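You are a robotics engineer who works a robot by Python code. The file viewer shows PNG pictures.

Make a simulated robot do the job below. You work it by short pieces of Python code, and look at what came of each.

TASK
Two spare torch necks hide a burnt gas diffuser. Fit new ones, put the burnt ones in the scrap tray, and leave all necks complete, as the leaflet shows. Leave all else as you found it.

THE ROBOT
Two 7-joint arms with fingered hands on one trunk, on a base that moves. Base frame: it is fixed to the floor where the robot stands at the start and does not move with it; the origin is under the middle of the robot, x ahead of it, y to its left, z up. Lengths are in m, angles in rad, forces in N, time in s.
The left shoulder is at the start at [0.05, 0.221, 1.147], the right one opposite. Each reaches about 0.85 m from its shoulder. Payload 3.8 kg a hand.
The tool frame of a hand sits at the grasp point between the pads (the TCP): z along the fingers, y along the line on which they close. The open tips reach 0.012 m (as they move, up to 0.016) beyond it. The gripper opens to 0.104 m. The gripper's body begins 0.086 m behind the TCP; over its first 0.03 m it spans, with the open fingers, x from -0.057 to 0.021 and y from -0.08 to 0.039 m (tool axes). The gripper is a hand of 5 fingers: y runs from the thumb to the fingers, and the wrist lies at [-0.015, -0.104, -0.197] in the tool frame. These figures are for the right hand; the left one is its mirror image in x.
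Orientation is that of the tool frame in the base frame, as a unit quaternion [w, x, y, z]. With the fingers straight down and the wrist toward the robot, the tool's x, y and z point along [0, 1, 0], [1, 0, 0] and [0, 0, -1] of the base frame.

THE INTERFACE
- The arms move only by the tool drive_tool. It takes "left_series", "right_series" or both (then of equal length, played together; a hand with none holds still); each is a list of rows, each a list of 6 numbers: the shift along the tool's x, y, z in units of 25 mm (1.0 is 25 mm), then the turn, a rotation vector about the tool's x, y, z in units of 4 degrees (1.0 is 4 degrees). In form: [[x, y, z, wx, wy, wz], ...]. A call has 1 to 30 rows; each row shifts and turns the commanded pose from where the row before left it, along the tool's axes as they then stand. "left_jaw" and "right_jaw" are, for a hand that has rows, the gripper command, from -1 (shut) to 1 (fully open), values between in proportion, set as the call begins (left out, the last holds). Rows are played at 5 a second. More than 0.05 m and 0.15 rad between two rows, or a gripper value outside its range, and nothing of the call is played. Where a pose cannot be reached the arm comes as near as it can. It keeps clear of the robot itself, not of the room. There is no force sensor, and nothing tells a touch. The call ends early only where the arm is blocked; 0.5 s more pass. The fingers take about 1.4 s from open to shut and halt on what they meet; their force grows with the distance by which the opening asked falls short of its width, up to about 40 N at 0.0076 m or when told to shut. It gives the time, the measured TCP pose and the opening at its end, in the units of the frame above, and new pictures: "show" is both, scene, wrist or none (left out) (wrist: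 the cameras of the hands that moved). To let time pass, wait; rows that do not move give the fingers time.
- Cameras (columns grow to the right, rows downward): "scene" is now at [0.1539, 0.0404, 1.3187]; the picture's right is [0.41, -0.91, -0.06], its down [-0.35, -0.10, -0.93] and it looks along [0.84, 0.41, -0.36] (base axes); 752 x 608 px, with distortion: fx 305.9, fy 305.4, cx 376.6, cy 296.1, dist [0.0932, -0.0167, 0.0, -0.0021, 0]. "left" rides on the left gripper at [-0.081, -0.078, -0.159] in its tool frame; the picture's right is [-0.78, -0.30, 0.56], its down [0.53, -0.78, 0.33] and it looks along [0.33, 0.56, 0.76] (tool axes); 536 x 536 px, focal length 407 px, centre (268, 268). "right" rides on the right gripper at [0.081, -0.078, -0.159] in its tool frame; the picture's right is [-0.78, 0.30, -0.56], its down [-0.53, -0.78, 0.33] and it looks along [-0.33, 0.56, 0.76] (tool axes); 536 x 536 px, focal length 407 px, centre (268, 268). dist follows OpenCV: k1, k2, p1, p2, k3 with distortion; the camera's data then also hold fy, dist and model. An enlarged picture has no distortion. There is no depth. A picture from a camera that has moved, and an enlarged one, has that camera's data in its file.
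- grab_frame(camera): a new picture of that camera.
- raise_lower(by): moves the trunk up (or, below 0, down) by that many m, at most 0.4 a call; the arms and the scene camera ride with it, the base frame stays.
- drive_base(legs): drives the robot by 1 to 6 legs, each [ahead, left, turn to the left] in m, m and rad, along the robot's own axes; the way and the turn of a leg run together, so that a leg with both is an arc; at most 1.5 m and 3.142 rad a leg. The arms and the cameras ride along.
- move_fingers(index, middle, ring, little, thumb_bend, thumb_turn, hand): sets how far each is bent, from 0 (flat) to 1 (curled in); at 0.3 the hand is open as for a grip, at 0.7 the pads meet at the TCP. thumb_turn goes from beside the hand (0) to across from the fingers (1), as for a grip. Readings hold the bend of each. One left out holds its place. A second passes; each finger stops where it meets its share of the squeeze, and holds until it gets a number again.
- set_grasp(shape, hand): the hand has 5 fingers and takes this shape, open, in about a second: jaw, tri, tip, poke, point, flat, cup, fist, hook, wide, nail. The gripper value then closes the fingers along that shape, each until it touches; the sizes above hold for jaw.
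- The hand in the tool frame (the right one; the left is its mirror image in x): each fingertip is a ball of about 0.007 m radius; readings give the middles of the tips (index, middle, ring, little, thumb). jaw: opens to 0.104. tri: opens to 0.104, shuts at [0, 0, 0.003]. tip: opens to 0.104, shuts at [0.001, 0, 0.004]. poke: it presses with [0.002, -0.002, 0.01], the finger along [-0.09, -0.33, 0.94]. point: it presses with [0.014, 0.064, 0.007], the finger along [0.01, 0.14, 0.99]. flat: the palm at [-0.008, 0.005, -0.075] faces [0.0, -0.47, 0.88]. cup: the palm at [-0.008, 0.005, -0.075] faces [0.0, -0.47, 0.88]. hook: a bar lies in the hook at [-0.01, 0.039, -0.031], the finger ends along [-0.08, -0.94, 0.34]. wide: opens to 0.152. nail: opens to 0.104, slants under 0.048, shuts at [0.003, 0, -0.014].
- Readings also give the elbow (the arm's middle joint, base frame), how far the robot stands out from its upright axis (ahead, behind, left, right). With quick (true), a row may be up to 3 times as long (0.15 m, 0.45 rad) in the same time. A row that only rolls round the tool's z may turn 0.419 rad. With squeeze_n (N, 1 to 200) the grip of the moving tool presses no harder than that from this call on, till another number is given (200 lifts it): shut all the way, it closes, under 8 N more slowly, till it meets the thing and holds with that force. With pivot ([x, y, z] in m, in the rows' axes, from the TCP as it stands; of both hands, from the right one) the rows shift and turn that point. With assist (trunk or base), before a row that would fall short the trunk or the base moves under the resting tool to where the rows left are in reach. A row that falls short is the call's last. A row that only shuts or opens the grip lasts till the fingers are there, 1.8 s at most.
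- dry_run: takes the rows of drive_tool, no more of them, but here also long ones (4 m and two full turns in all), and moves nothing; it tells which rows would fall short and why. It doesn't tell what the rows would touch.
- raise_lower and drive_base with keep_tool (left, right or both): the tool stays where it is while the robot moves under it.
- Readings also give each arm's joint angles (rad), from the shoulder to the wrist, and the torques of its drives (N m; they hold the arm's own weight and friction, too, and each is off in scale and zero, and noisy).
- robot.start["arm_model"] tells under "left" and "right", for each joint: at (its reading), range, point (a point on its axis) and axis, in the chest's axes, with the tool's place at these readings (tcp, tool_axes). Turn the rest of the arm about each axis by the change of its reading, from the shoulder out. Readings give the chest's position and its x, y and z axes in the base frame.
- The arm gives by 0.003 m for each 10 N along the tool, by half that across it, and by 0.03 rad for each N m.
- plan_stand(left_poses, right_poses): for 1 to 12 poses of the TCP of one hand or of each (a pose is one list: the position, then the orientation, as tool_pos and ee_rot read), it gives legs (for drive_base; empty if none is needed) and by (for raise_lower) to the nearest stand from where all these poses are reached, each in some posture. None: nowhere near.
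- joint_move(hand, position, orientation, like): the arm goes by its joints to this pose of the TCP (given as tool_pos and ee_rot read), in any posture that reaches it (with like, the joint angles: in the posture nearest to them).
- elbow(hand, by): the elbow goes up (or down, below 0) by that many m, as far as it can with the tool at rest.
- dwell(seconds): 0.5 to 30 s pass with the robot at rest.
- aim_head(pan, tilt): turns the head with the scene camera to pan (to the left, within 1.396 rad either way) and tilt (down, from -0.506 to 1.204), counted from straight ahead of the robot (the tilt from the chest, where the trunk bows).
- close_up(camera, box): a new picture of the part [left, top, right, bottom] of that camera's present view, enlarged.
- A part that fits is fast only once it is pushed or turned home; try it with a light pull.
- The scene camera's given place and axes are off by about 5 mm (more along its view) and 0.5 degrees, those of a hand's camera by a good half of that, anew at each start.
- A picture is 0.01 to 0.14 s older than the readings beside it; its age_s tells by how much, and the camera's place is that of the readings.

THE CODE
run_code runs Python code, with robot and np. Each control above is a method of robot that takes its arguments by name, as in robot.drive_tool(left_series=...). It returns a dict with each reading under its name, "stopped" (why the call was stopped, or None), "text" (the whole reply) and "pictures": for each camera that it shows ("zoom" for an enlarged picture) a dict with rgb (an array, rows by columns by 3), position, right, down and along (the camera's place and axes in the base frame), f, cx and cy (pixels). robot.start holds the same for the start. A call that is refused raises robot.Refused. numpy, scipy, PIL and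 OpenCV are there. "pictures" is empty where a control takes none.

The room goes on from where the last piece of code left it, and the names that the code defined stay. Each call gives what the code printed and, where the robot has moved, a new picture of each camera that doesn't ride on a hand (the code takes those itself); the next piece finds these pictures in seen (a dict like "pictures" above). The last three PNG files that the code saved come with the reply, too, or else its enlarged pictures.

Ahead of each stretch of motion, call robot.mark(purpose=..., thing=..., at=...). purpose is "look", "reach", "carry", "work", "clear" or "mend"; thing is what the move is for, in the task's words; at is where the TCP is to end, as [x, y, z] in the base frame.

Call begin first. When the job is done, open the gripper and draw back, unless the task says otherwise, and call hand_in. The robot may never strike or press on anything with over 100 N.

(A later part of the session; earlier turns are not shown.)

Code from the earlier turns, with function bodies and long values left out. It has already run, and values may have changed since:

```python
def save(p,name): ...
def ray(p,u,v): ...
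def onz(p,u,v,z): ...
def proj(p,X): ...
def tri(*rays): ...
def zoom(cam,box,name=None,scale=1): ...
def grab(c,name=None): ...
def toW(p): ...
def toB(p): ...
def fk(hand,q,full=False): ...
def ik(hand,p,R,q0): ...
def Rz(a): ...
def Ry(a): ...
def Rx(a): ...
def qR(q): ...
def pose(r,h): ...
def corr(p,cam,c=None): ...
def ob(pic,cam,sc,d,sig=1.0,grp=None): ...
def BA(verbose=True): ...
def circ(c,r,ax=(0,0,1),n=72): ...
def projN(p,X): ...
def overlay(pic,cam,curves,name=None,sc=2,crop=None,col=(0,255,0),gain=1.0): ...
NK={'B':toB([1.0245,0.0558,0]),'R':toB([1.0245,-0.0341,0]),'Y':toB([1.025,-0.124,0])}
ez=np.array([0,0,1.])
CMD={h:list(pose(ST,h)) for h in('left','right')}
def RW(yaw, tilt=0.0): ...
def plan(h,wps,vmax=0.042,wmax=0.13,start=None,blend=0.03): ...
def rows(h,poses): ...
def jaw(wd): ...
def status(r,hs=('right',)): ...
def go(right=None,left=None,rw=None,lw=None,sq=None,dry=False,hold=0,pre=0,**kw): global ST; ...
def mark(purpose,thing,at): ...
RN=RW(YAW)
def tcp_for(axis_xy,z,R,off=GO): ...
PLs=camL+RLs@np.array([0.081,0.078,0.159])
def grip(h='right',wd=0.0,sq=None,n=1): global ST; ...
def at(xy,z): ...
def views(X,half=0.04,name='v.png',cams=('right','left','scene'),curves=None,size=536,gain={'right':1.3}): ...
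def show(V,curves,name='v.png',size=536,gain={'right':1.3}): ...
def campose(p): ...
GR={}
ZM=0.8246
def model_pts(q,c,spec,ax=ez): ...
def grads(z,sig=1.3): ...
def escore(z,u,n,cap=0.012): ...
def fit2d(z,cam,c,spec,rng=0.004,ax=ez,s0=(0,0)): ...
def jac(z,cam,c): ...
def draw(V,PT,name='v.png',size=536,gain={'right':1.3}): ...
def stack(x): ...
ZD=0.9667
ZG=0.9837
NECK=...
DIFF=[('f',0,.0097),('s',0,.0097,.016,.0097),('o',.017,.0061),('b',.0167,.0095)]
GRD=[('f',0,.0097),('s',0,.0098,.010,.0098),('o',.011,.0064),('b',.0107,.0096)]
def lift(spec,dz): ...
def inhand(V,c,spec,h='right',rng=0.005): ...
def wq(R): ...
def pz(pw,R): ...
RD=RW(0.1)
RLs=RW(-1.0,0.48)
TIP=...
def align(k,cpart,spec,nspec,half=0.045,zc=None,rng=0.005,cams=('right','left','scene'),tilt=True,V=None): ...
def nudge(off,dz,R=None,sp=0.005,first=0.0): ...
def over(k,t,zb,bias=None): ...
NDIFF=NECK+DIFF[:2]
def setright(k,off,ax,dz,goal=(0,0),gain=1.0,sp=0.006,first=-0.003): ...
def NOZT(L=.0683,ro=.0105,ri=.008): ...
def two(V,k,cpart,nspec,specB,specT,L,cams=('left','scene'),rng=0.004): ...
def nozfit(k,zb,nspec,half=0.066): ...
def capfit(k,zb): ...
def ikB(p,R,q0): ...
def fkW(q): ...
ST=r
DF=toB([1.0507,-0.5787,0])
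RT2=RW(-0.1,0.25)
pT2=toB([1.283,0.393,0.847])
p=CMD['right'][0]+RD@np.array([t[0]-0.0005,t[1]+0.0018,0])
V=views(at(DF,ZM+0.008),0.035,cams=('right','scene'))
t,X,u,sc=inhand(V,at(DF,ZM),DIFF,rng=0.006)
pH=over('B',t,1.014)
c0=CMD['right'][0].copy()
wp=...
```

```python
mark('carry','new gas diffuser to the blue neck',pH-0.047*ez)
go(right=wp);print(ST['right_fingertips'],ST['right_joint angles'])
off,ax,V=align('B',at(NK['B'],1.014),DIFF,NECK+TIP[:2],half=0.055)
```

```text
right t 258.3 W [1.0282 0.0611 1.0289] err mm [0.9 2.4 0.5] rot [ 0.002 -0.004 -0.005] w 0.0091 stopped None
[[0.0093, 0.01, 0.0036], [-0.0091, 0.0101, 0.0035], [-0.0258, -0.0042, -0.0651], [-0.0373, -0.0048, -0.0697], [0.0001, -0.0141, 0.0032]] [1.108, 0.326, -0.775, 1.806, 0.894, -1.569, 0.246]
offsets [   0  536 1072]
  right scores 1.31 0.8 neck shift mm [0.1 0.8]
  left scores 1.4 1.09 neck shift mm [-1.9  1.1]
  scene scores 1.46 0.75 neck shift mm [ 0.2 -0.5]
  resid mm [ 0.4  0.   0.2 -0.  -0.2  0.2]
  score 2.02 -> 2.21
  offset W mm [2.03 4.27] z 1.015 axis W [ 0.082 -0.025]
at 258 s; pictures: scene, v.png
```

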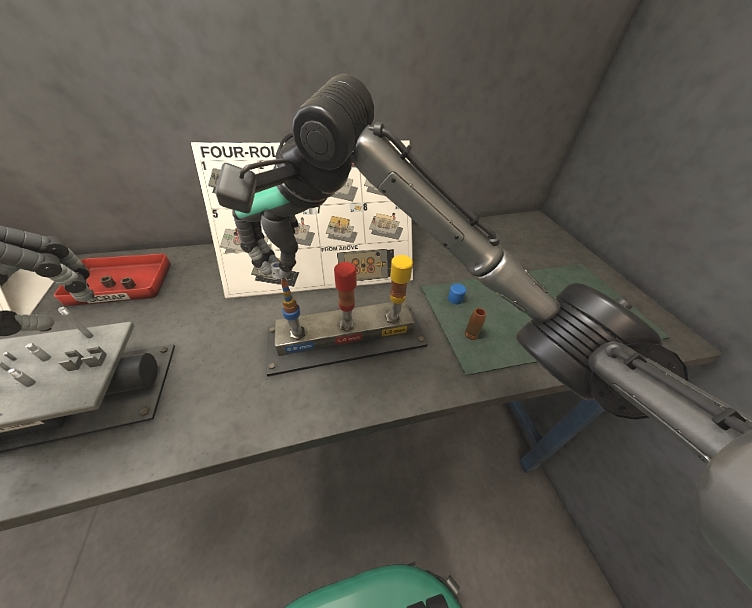

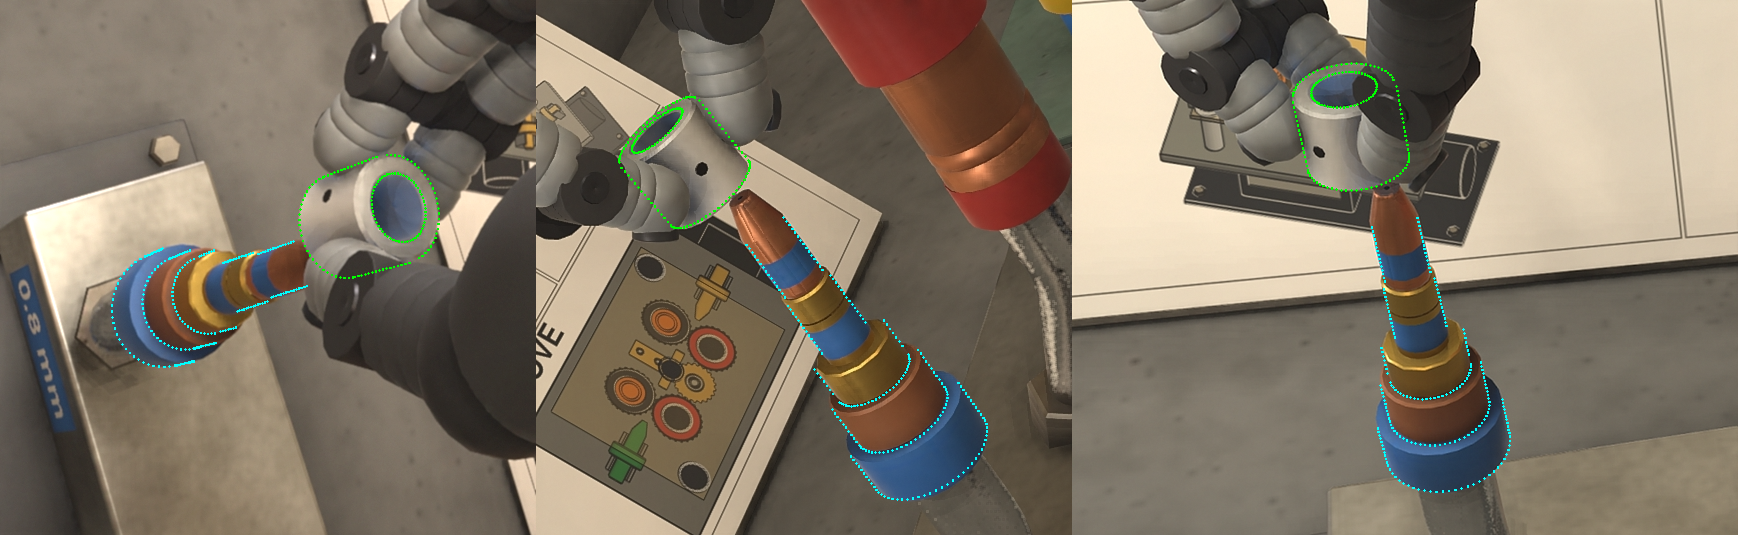

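```python
setright('B',off,ax*[0.8,0.8,1],-0.010,gain=0.88,first=-0.002,sp=0.004)
off,ax,V=align('B',at(NK['B'],1.005),DIFF,NECK+TIP[:2],half=0.048,rng=0.003)
```

```text
right t 259.5 W [1.0243 0.0572 1.0188] err mm [-0.3  2.   0.4] rot [ 0.005  0.003 -0.003] w 0.0091 stopped None
offsets [   0  536 1072]
  right scores 1.27 0.89 neck shift mm [ 1.  -0.1]
  left scores 1.42 1.1 neck shift mm [-1.8  1.1]
  scene scores 1.38 0.92 neck shift mm [ 0.1 -0.5]
  resid mm [ 0.4 -0.   0.4  0.  -0.2  0.1]
  score 2.45 -> 2.43
  offset W mm [-0.96 -0.3 ] z 1.0046 axis W [0.003 0.001]
at 260 s; pictures: scene, v.png
```

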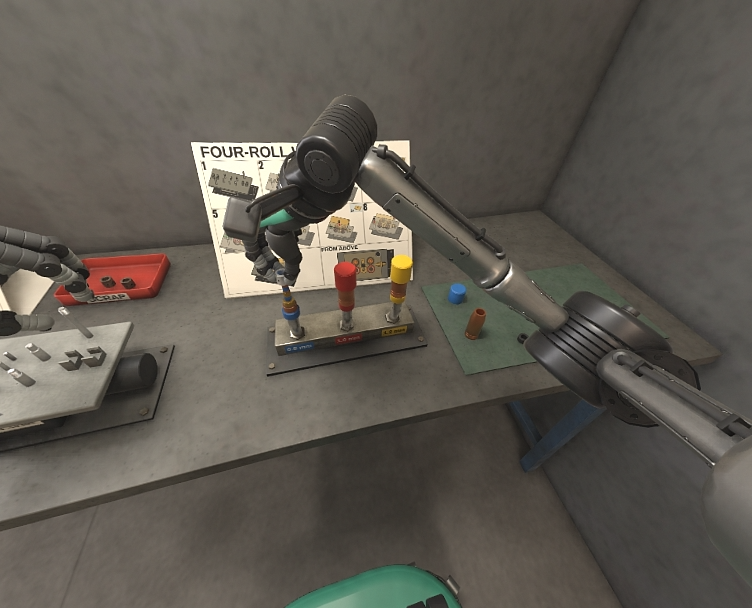

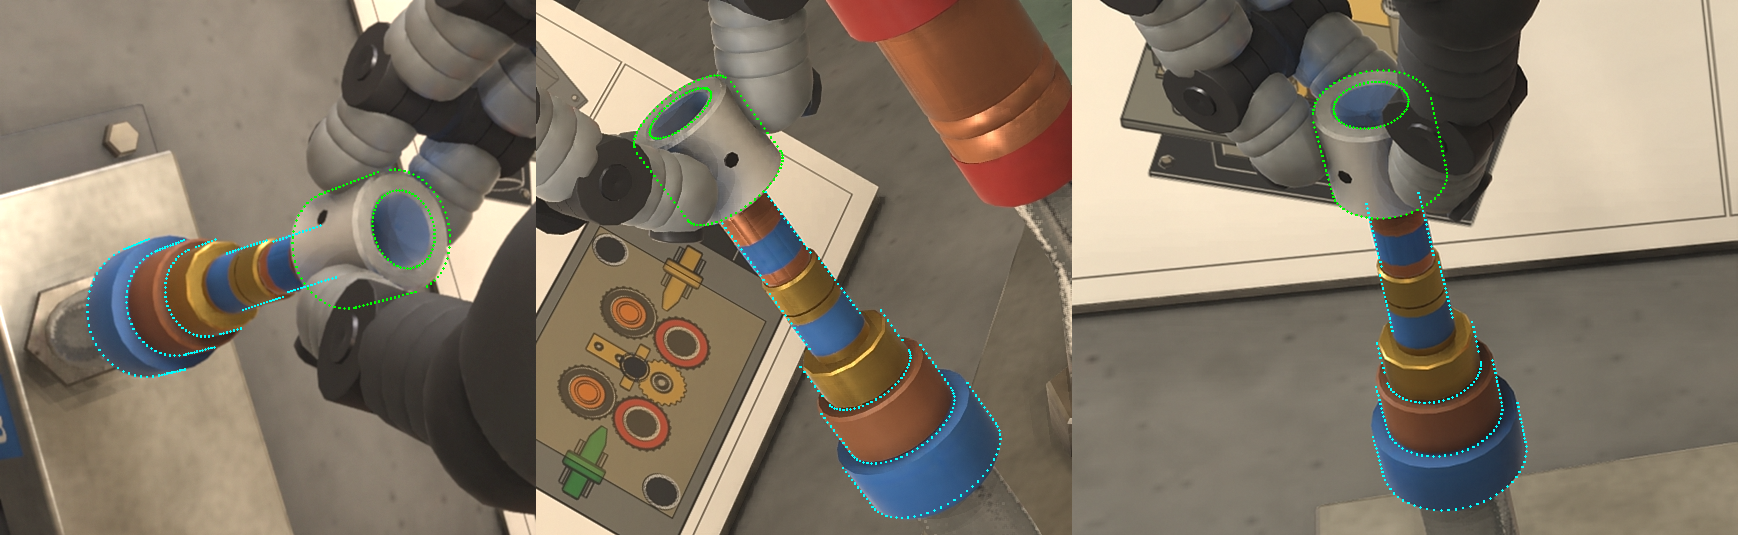

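```python
nudge(off*0.6,-0.018,first=-0.003,sp=0.006)
off,ax,V=align('B',at(NK['B'],0.9866),DIFF,NECK+TIP[:1],half=0.04,rng=0.003)
```

```text
right t 260.8 W [1.0264 0.0564 0.9999] err mm [ 1.2  1.  -0.5] rot [ 0.005  0.003 -0.003] w 0.009 stopped None
offsets [   0  536 1072]
  right scores 1.2 0.96 neck shift mm [0.3 0.2]
  left scores 1.26 1.01 neck shift mm [-2.1  0.7]
  scene scores 1.28 0.91 neck shift mm [ 0.2 -0.4]
  resid mm [ 0.1 -0.  -0.2 -0.1  0.   0.2]
  score 2.59 -> 2.65
  offset W mm [ 0.55 -0.27] z 0.9855 axis W [0.012 0.009]
at 261 s; pictures: scene, v.png
```

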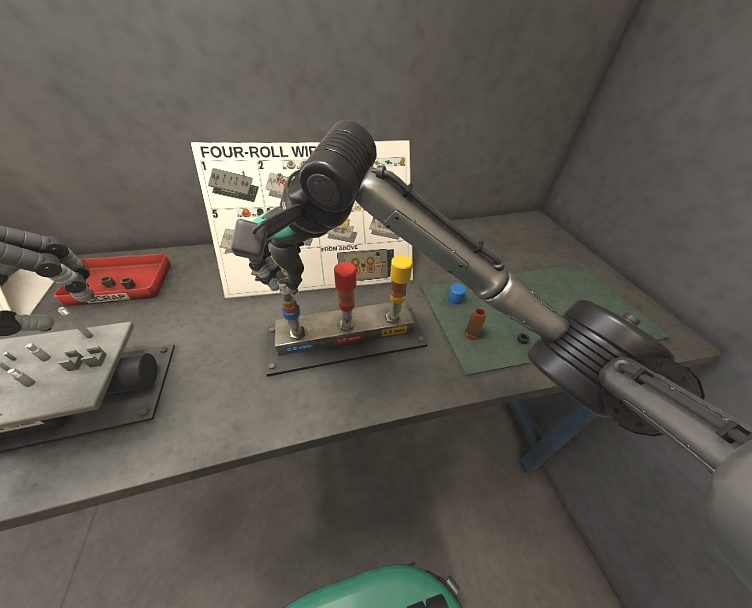

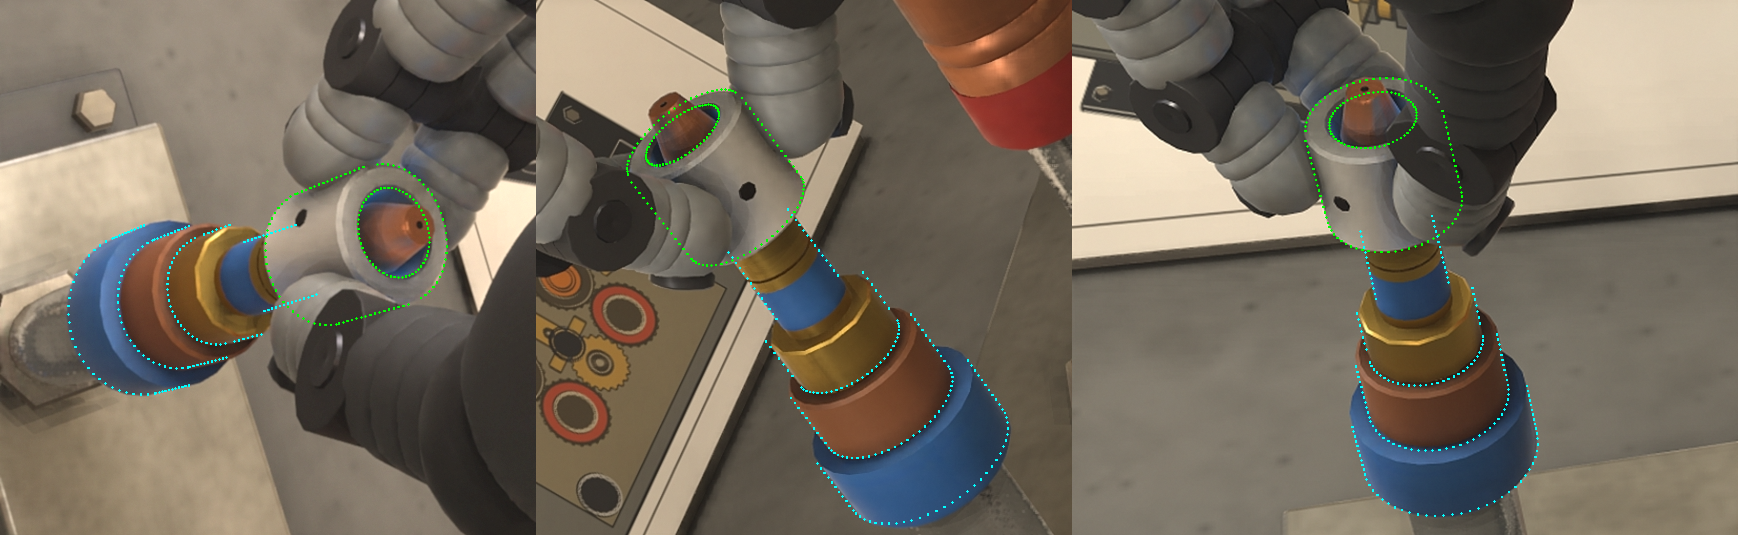

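```python
mark('work','new gas diffuser onto the blue neck',at(CMD['right'][0],CMD['right'][0][2]-0.0198))
nudge(off*0.6,-0.0198,first=-0.002,sp=0.005)
off,ax,V=align('B',at(NK['B'],ZD),DIFF,NECK[:4],half=0.04,rng=0.003,zc=0.975)
```

```text
right t 262.4 W [1.0249 0.0569 0.9815] err mm [-0.   1.3  0.9] rot [ 0.002  0.002 -0.004] w 0.0082 stopped None
offsets [   0  536 1072]
  right scores 1.43 0.83 neck shift mm [0.  0.1]
  left scores 1.25 0.97 neck shift mm [-1.8  1.2]
  scene scores 1.39 0.72 neck shift mm [ 0.1 -0.6]
  resid mm [ 0.3 -0.2  0.3  0.   0.   0.1]
  score 2.16 -> 2.16
  offset W mm [-0.36 -0.51] z 0.9666 axis W [0. 0.]
at 262 s; pictures: scene, v.png
```

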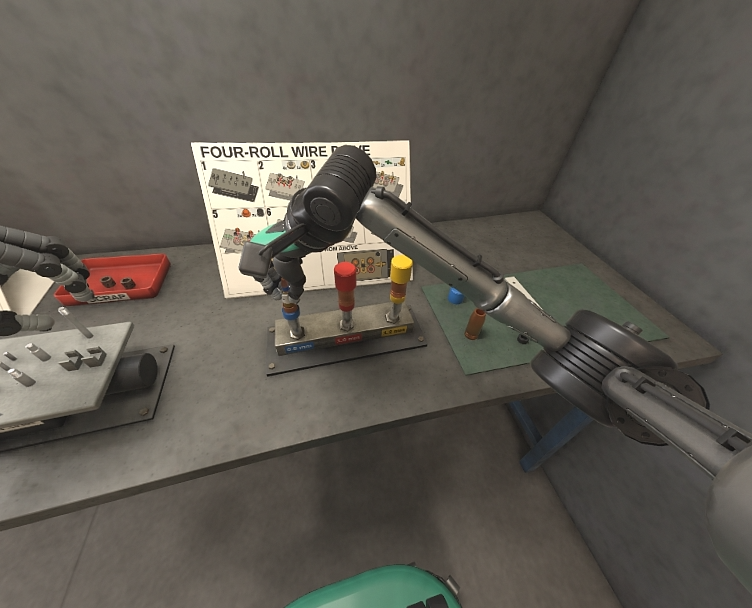

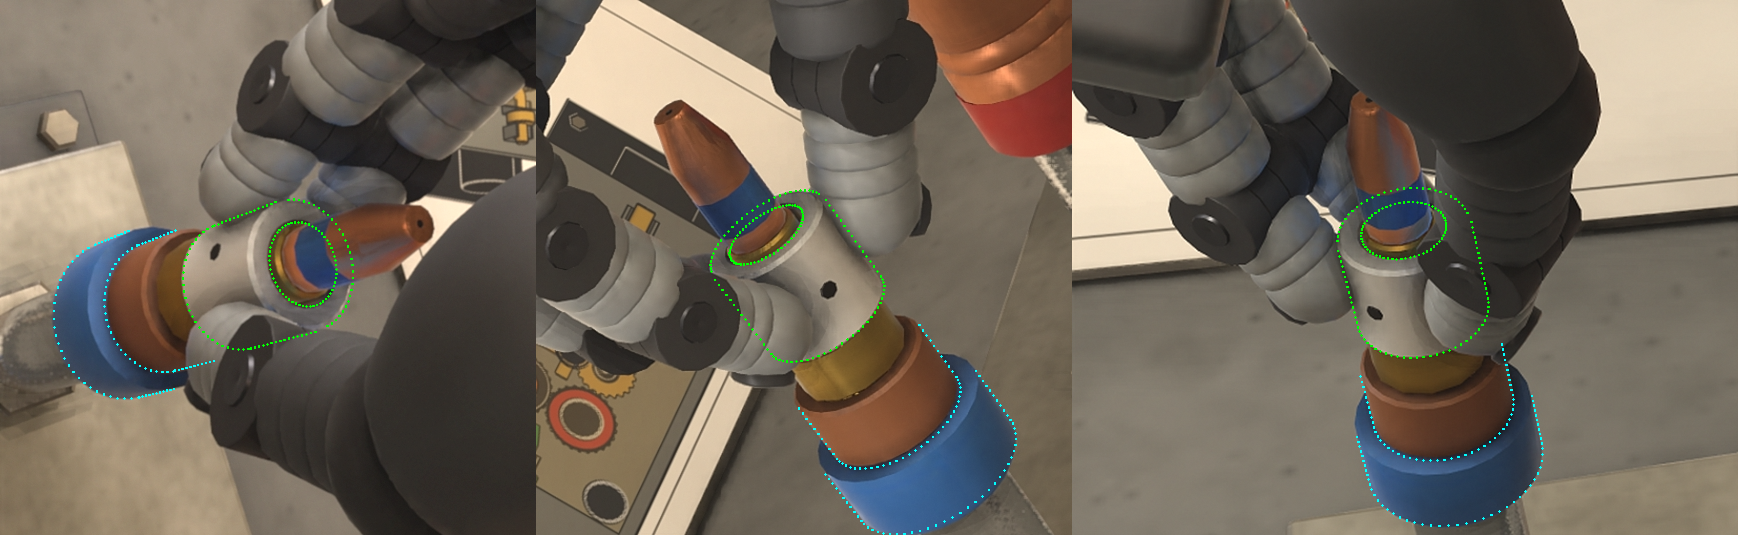

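```python
mark('clear','new gas diffuser on the blue neck',at(CMD['right'][0],1.058))
grip(wd=0.034)
xy=GR['grdB']['xy']
p0=CMD['right'][0]
hov=at(xy,ZM+0.032)+RN@np.array([0,0.0015,0])
print(np.round(toW(hov),4), RN.round(3))
path=[(at(p0,1.025),None,0.012),(at(p0,1.058)+toB([0,-0.01,0]),RN,0.02),(toB([0.985,-0.2,1.058]),RN,0.04),(at(hov,0.95),RN,0.04),(hov,RN,0.025)]
go(right=path,dry=True)
V=views(at(NK['B'],0.975),0.04)
```

```text
right t 264.1 W [1.0247 0.0563 0.98  ] err mm [-0.2  0.7 -0.6] rot [ 0.     0.003 -0.001] w 0.0332 stopped None
 tips [0.009, 0.0246, 0.004] [-0.0081, 0.024, 0.0039] [-0.0001, -0.025, 0.0033]
[ 0.9644 -0.3712  0.8566] [[-0.883  0.469  0.   ]
 [ 0.469  0.883  0.   ]
 [ 0.     0.    -1.   ]]
22 rows: every row is in reach
right fingertips at the last pose, as now bent (base frame): [[1.033, -0.061, 0.852], [1.048, -0.069, 0.852], [1.049, -0.104, 0.912], [1.059, -0.111, 0.918], [1.018, -0.109, 0.853]]
offsets [   0  536 1072]
at 264 s; pictures: scene, v.png
```

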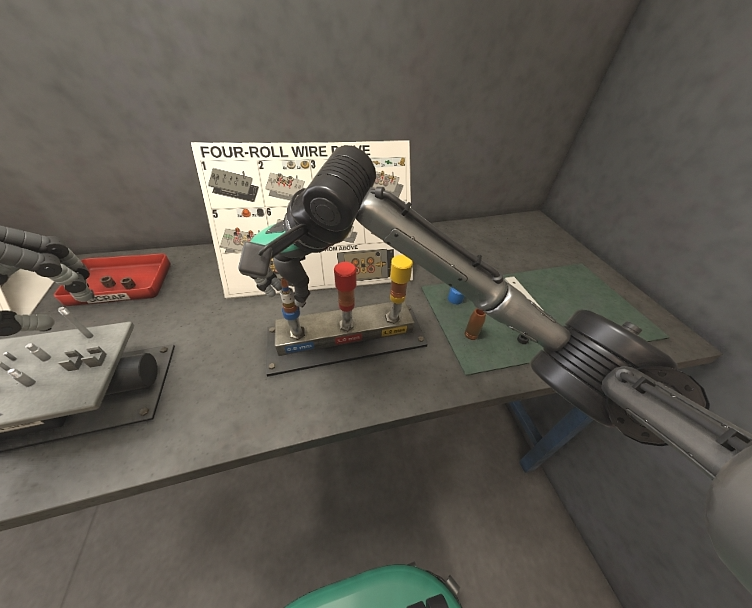

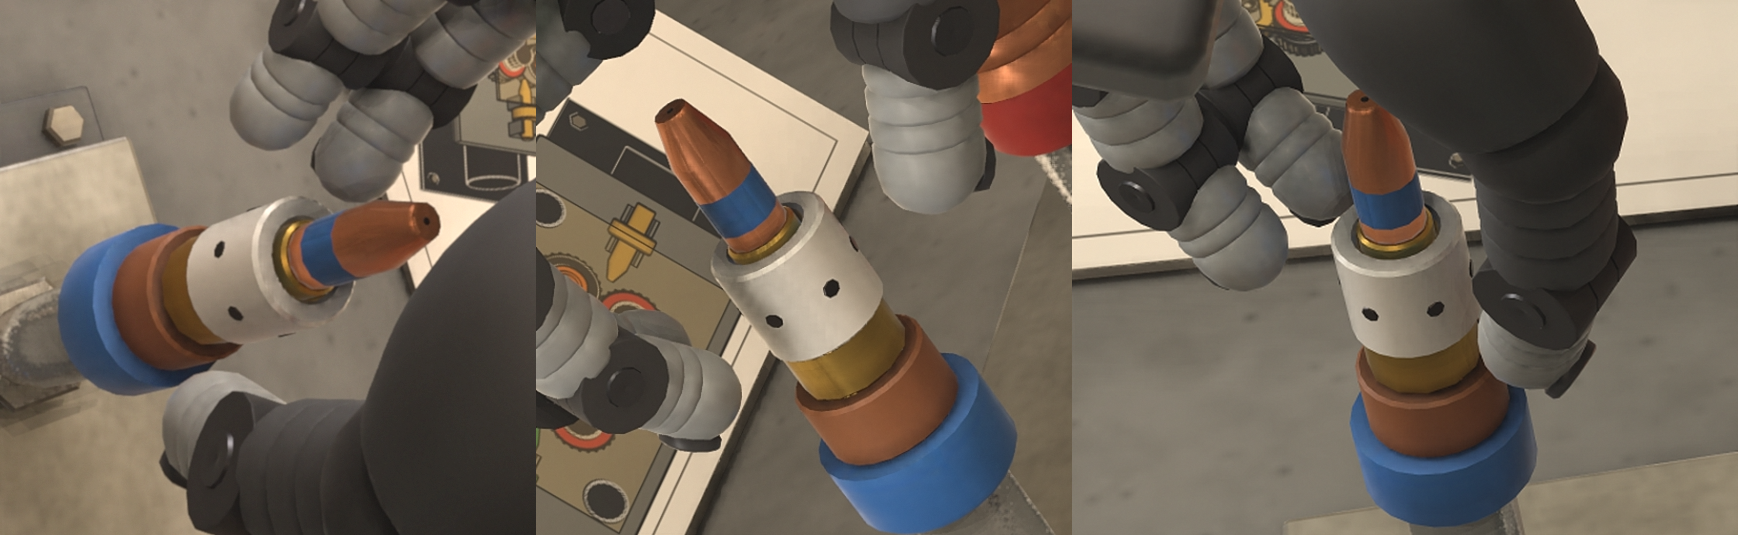

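```python
mark('reach','guard ring of the blue neck',hov)
go(right=path,rw=0.044)
V=views(at(xy,ZM+0.008),0.04,cams=('right','scene'))
t,X,u,sc=inhand(V,at(xy,ZM),GRD);print(np.round(t*1000,1),np.round(toW(X),4),sc)
draw(V,{'right':[(u,(0,255,0))],'scene':[]})
```

```text
right t 269.0 W [ 0.9644 -0.3704  0.8566] err mm [0.  0.8 0. ] rot [ 0.001  0.002 -0.003] w 0.0423 stopped None
offsets [  0 536]
[-0.2 -2.8 32.5] [ 0.9636 -0.3725  0.8246] 0.9923650093303101
at 269 s; pictures: scene, v.png
```

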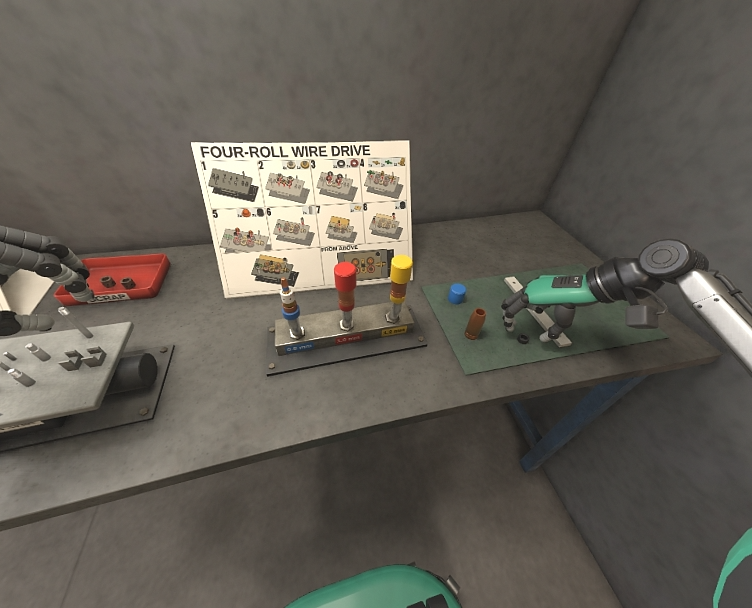

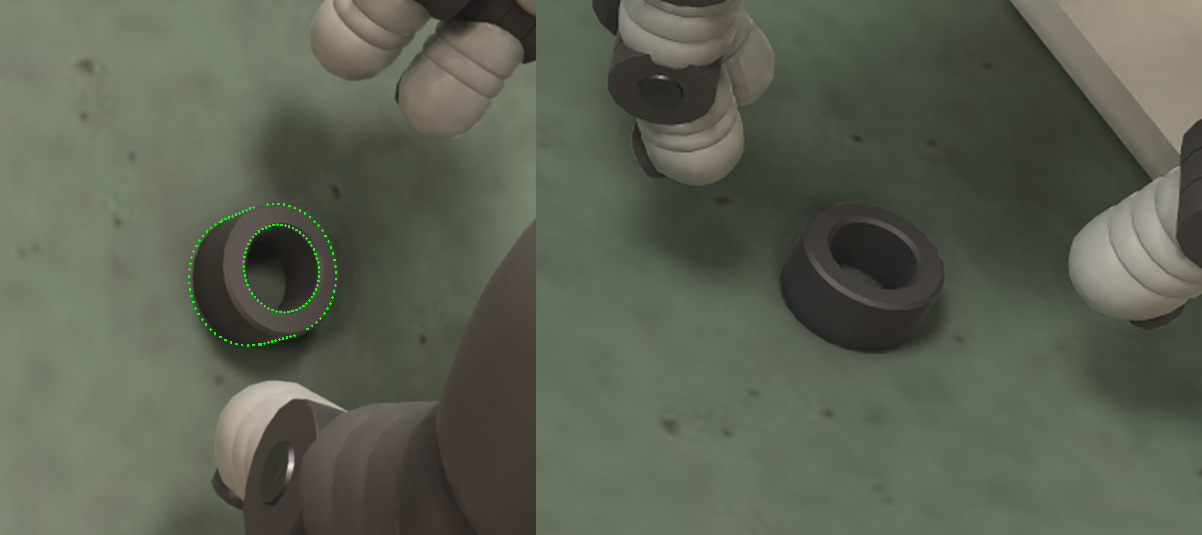

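```python
p=CMD['right'][0]+RN@np.array([t[0]-0.0,t[1]+0.0015,0]);p=at(p,ZM+0.0125)
mark('reach','guard ring of the blue neck',p)
go(right=[(p,RN,0.008)])
V=views(at(xy,ZM+0.008),0.04,cams=('right','scene'))
t,X,u,sc=inhand(V,at(xy,ZM),GRD);print(np.round(t*1000,1),np.round(toW(X),4),sc)
draw(V,{'right':[(u,(0,255,0))],'scene':[]})
```

```text
right t 270.1 W [ 0.963  -0.3716  0.8375] err mm [-0.6  0.6  0.4] rot [ 0.001  0.002 -0.003] w 0.0423 stopped None
offsets [  0 536]
[-0.9 -0.4 13.2] [ 0.9643 -0.3718  0.8246] 0.9650918827569701
at 270 s; pictures: scene, v.png
```

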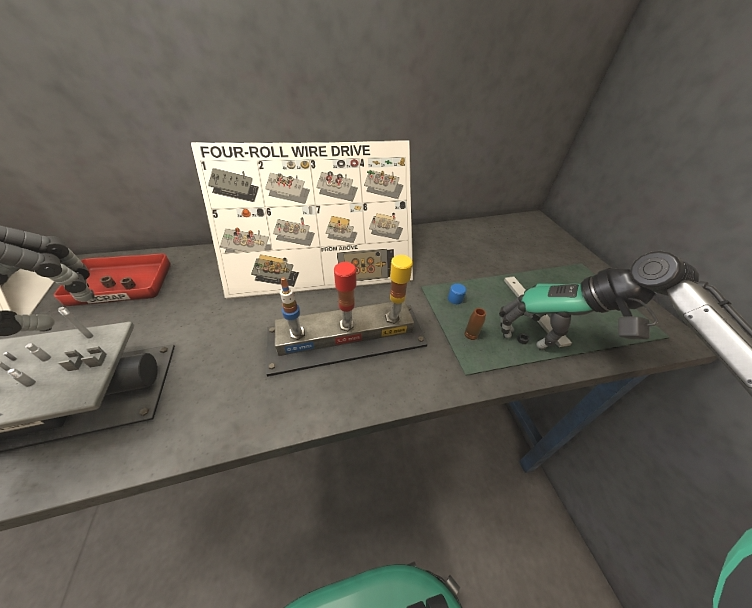

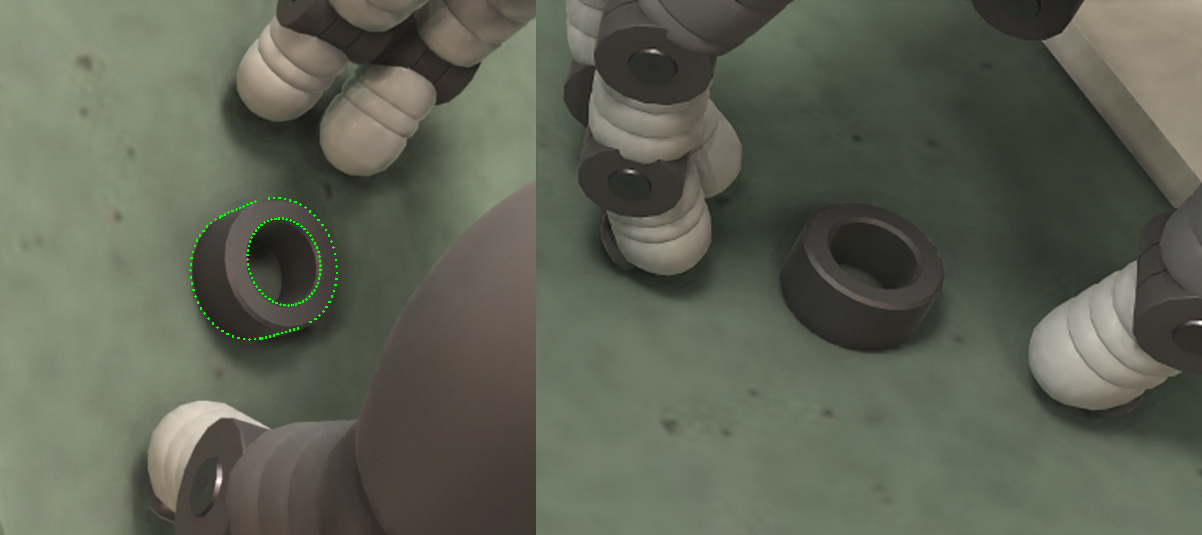

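```python
grip(sq=10)
p=CMD['right'][0]
mark('carry','guard ring of the blue neck',over('B',t,1.013))
go(right=[(p+0.02*ez,RN,0.008)])
V=views(at(xy,ZM+0.028),0.04,cams=('right','scene'))
zb=ZM+(ST['right_tool_pos'][2] if 'right_tool_pos' in ST else 0)-0.8375
print(zb)
t,X,u,sc=inhand(V,at(xy,zb),GRD);print(np.round(t*1000,1),np.round(toW(X),4),sc)
draw(V,{'right':[(u,(0,255,0))],'scene':[]})
```

```text
right t 271.8 W [ 0.9633 -0.3716  0.838 ] err mm [-0.4  0.7  0.9] rot [ 0.001  0.002 -0.003] w 0.0134 stopped None
 tips [0.0088, 0.012, 0.0039] [-0.009, 0.0139, 0.0037] [0.0008, -0.0151, 0.0027]
right t 273.1 W [ 0.9629 -0.3717  0.8573] err mm [-0.7  0.6  0.2] rot [ 0.001  0.002 -0.003] w 0.0119 stopped None
offsets [  0 536]
0.8443999999999999
[-0.7 -0.2 13.2] [ 0.9634 -0.3728  0.8444] 0.7450973036542123
at 273 s; pictures: scene, v.png
```

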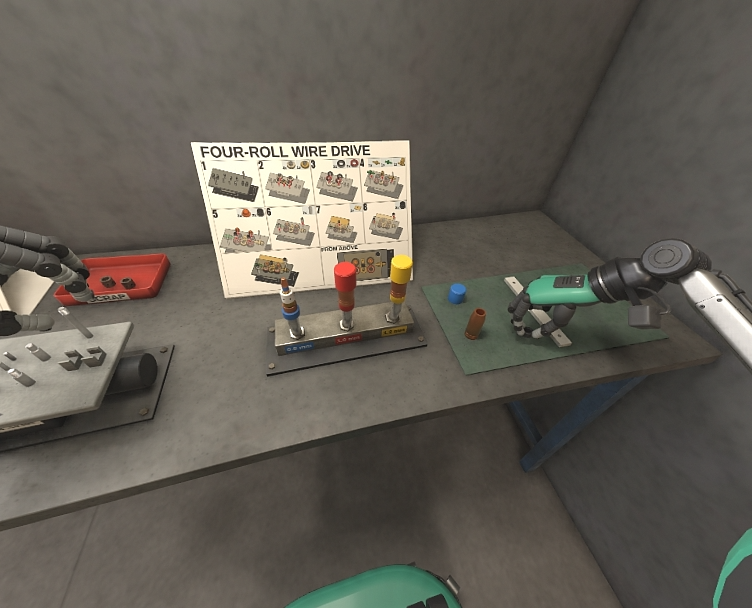

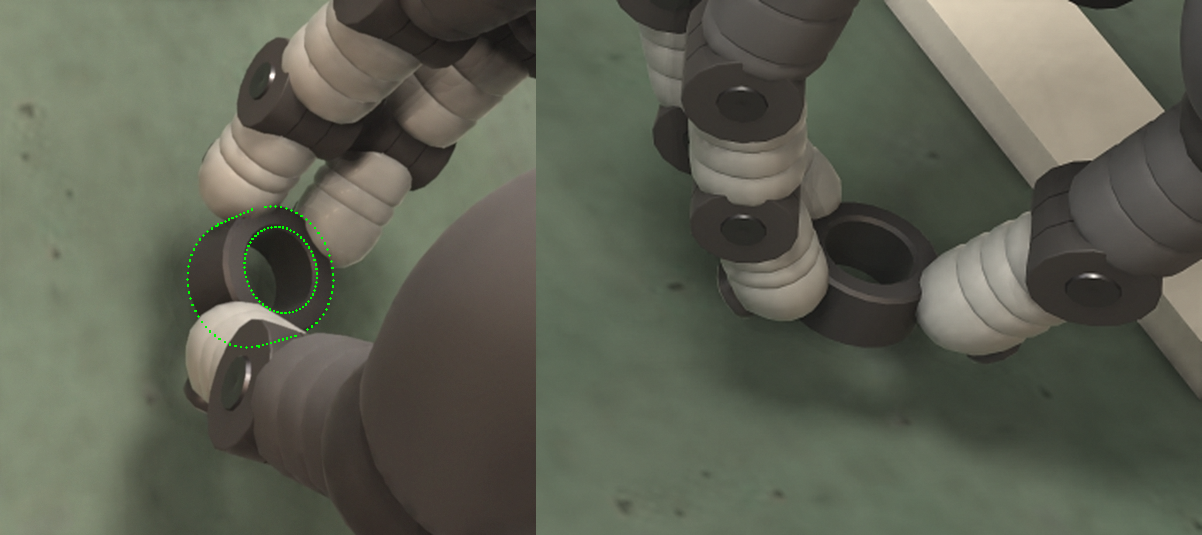

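```python
p0=CMD['right'][0];pt=over('B',t,1.013)
path=[(at(p0,0.95),RN,0.03),(toB([0.985,-0.22,1.062]),RN,0.04),(at(pt,1.062)+toB([-0.003,-0.02,0]),RN,0.04),(at(pt,1.045),RN,0.02),(pt,RN,0.01)]
r=go(right=path,dry=True)
if 'every row is in reach' in r['text']:
    mark('carry','guard ring of the blue neck',pt)
    go(right=path);print(ST['right_joints'] if 'right_joints' in ST else [k for k in ST])
    off,ax,V=align('B',at(NK['B'],1.013),GRD,NDIFF+TIP[1:2],half=0.045)
```

```text
19 rows: every row is in reach
right fingertips at the last pose, as now bent (base frame): [[0.966, 0.357, 1.021], [0.983, 0.35, 1.021], [0.988, 0.325, 1.09], [0.998, 0.319, 1.095], [0.962, 0.329, 1.022]]
right t 277.4 W [1.0251 0.0591 1.0251] err mm [ 0.1  2.  -0.3] rot [-0.     0.    -0.003] w 0.0121 stopped None
['stopped', 'text', 'time', 'left_tool_pos', 'left_ee_rot', 'left_width', 'left_shape', 'left_bend', 'left_fingertips', 'left_joint angles', 'left_joint torques', 'left_elbow', 'right_tool_pos', 'right_ee_rot', 'right_width', 'right_shape', 'right_bend', 'right_fingertips', 'right_joint angles', 'right_joint torques', 'right_elbow', "right joints allow a turn about the tool's z of", 'trunk travel left (down, up)', 'robot x, y, heading', 'stands out', 'chest position', 'chest axes', 'head pan, tilt', 'pictures']
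offsets [   0  536 1072]
  right scores 1.15 1.02 neck shift mm [-0.5  0.5]
  left scores 1.26 1.0 neck shift mm [-1.7  1.1]
  scene scores 1.32 0.61 neck shift mm [ 0.2 -0.4]
  resid mm [ 0.3 -0.2  0.3 -0.  -0.   0.1]
  score 2.29 -> 2.37
  offset W mm [0.45 1.79] z 1.0119 axis W [-0.014 -0.027]
at 277 s; pictures: scene, v.png
```

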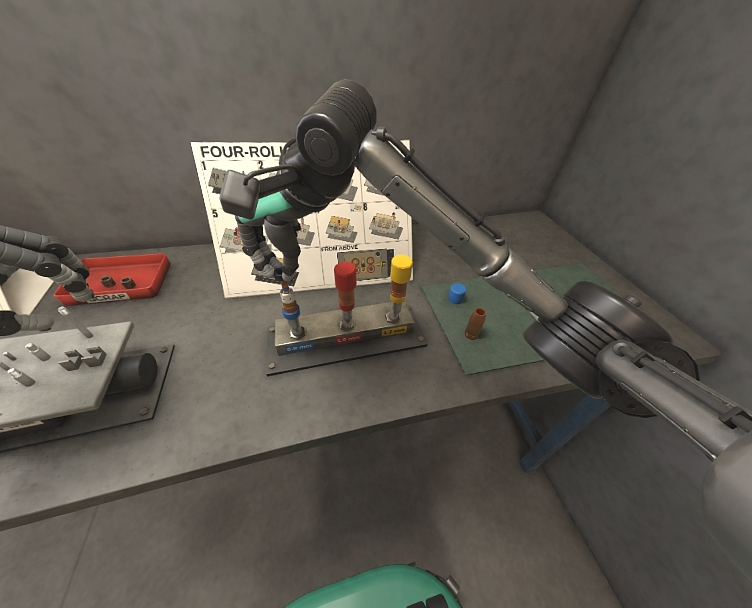

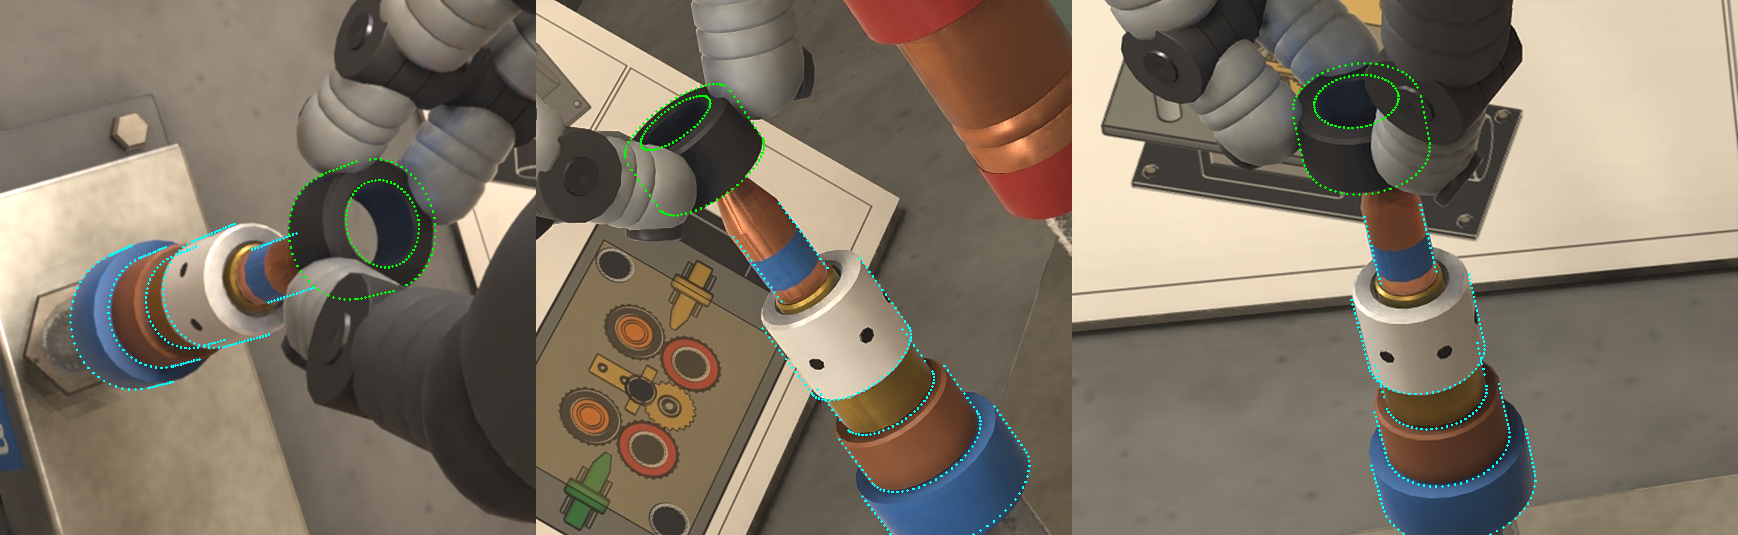

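```python
print(ST['right_joint angles'])
mark('work','guard ring onto the blue neck',at(CMD['right'][0],CMD['right'][0][2]-0.028))
nudge(off*0.7,-0.0215,first=-0.002,sp=0.007)
off,ax,V=align('B',at(NK['B'],0.9905),GRD,NDIFF,half=0.04,rng=0.003,tilt=False)
```

```text
[1.115, 0.356, -0.801, 1.822, 0.913, -1.552, 0.267]
right t 278.8 W [1.0257 0.0575 1.0042] err mm [1.1 1.6 0.3] rot [-0.     0.    -0.003] w 0.0121 stopped None
offsets [   0  536 1072]
  right scores 1.14 0.83 neck shift mm [-0.3  0.5]
  left scores 1.24 0.72 neck shift mm [-1.6  1.1]
  scene scores 1.31 0.6 neck shift mm [ 0.2 -0.4]
  resid mm [ 0.1 -0.2  0.2 -0.   0.  -0. ]
  offset W mm [0.56 0.23] z 0.9906 axis W [0. 0.]
at 279 s; pictures: scene, v.png
```

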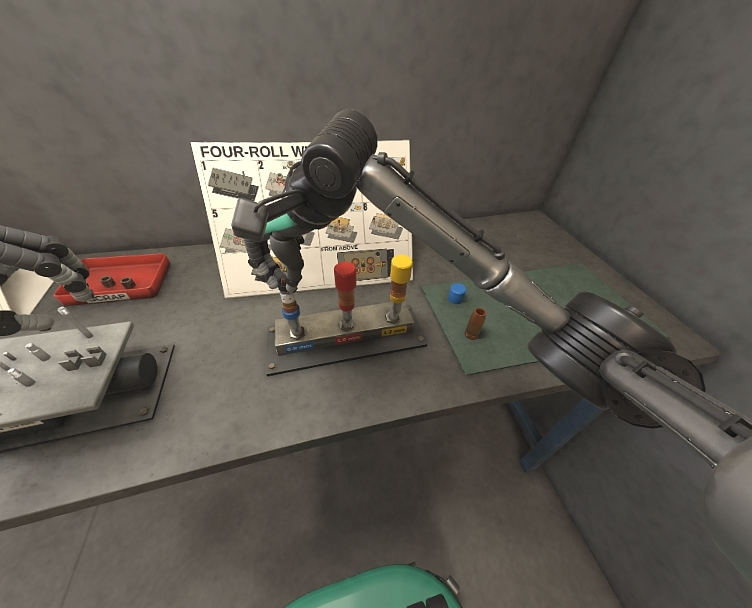

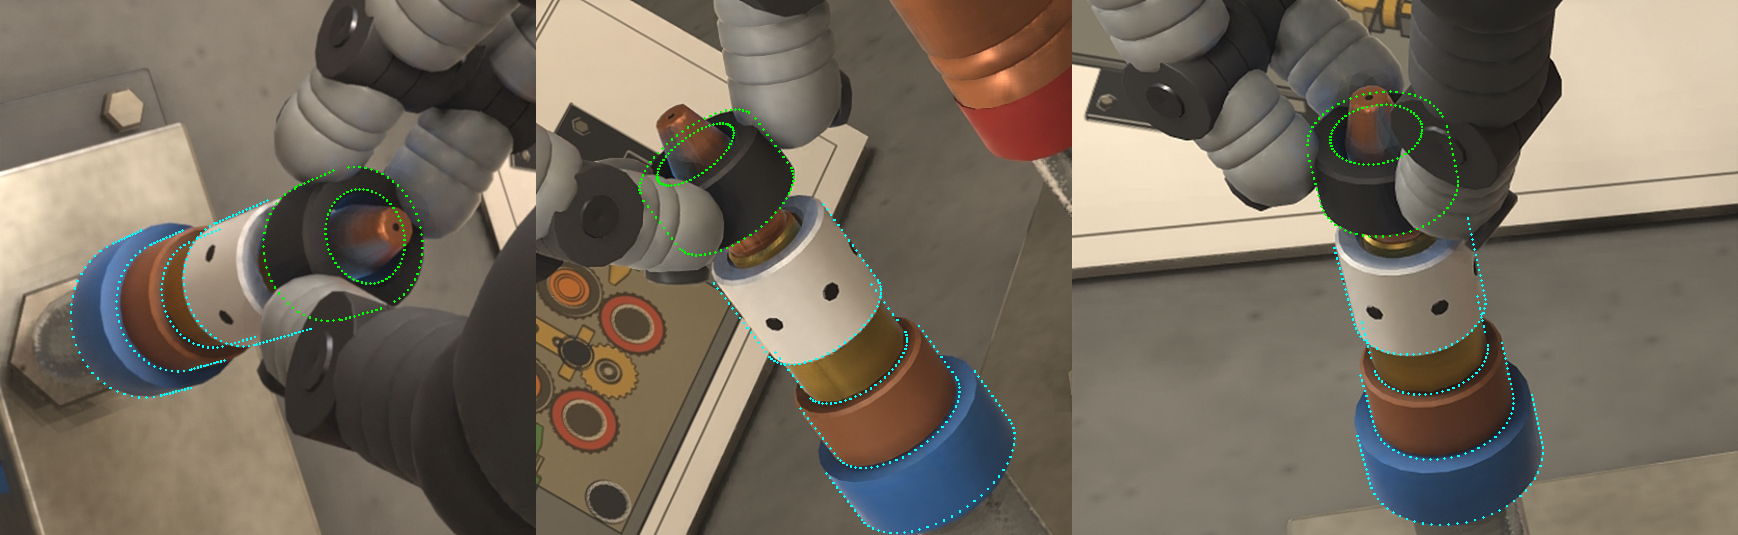

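```python
nudge(off*0.6,-0.0072,first=-0.002,sp=0.004)
off,ax,V=align('B',at(NK['B'],ZG),GRD,NDIFF,half=0.04,rng=0.003,tilt=False)
```

```text
right t 279.9 W [1.024  0.0572 0.998 ] err mm [-0.3  1.5  1.3] rot [ 0.002 -0.001 -0.003] w 0.0122 stopped None
offsets [   0  536 1072]
  right scores 1.13 0.98 neck shift mm [0.3 0.2]
  left scores 1.2 0.81 neck shift mm [-1.6  1.1]
  scene scores 1.28 0.64 neck shift mm [ 0.3 -0.5]
  resid mm [-0.  -0.   0.   0.   0.  -0.1]
  offset W mm [-0.29 -0.75] z 0.9841 axis W [0. 0.]
at 280 s; pictures: scene, v.png
```

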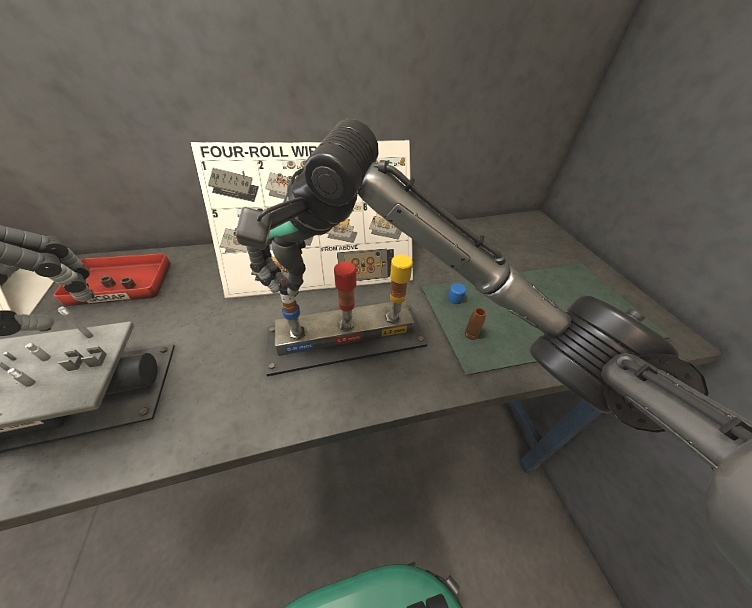

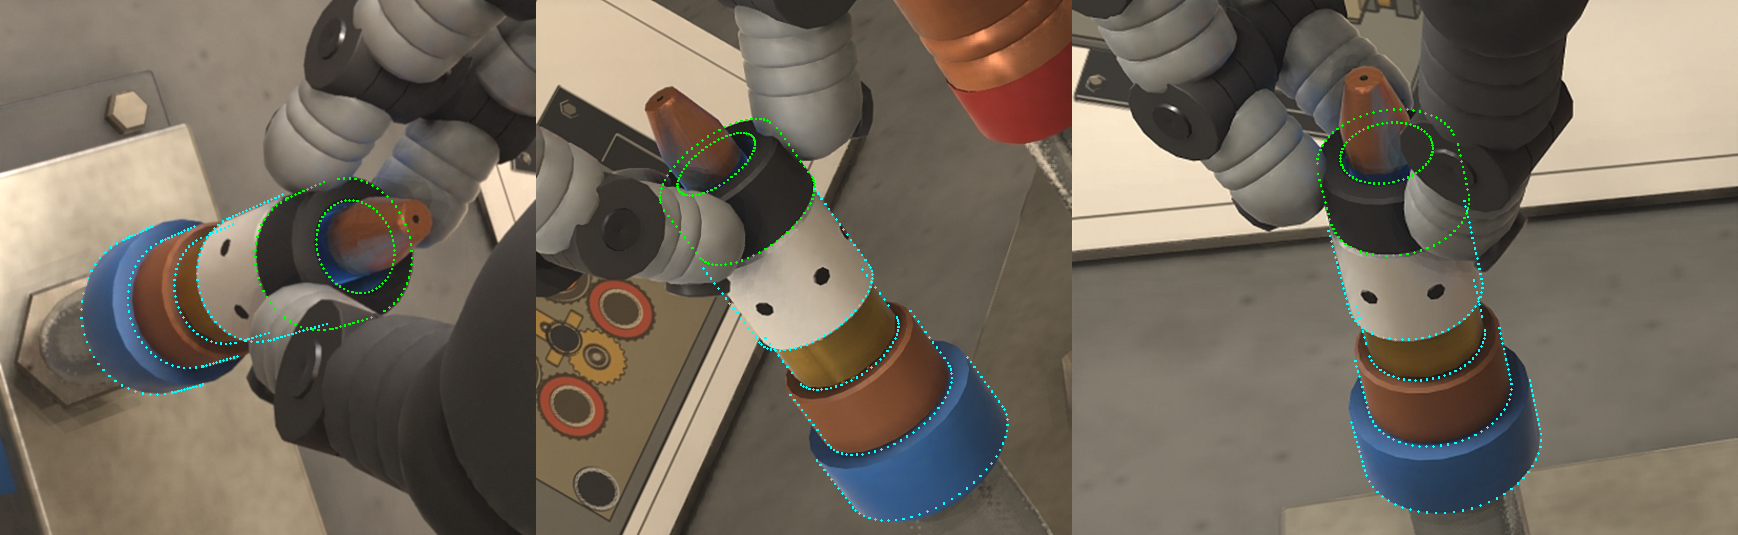

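```python
mark('clear','guard ring on the blue neck',at(CMD['right'][0],1.058))
grip(wd=0.046)
off,ax,V=align('B',at(NK['B'],ZG),GRD,NECK[:4],half=0.04,rng=0.003,tilt=False)
xy=GR['nozB']['xy'];p0=CMD['right'][0]
hov=at(xy,ZM+0.082)-RN@np.array([0.0014,-0.001,0])
path=[(at(p0,1.03),RN,0.012),(at(p0,1.058)+toB([0,-0.01,0]),RN,0.02),(toB([1.0,-0.2,1.058]),RN,0.04),(at(hov,0.98),RN,0.04),(hov,RN,0.025)]
go(right=path,dry=True)
```

```text
right t 281.5 W [1.024  0.0565 0.9952] err mm [-0.3  0.8 -1.5] rot [ 0.001  0.002 -0.003] w 0.0453 stopped None
 tips [0.0095, 0.0289, 0.0041] [-0.009, 0.0294, 0.004] [0.0007, -0.0309, 0.0029]
offsets [   0  536 1072]
  right scores 1.45 1.37 neck shift mm [0.6 0.1]
  left scores 1.34 1.33 neck shift mm [-1.8  1.2]
  scene scores 1.51 1.28 neck shift mm [ 0.2 -0.6]
  resid mm [ 0.1 -0.1  0.2  0.   0.  -0. ]
  offset W mm [-0.69 -0.67] z 0.984 axis W [0. 0.]
18 rows: every row is in reach
right fingertips at the last pose, as now bent (base frame): [[1.041, 0.04, 0.902], [1.058, 0.032, 0.902], [1.054, -0.008, 0.962], [1.065, -0.014, 0.969], [1.021, -0.017, 0.903]]
at 281 s; pictures: scene, v.png
```

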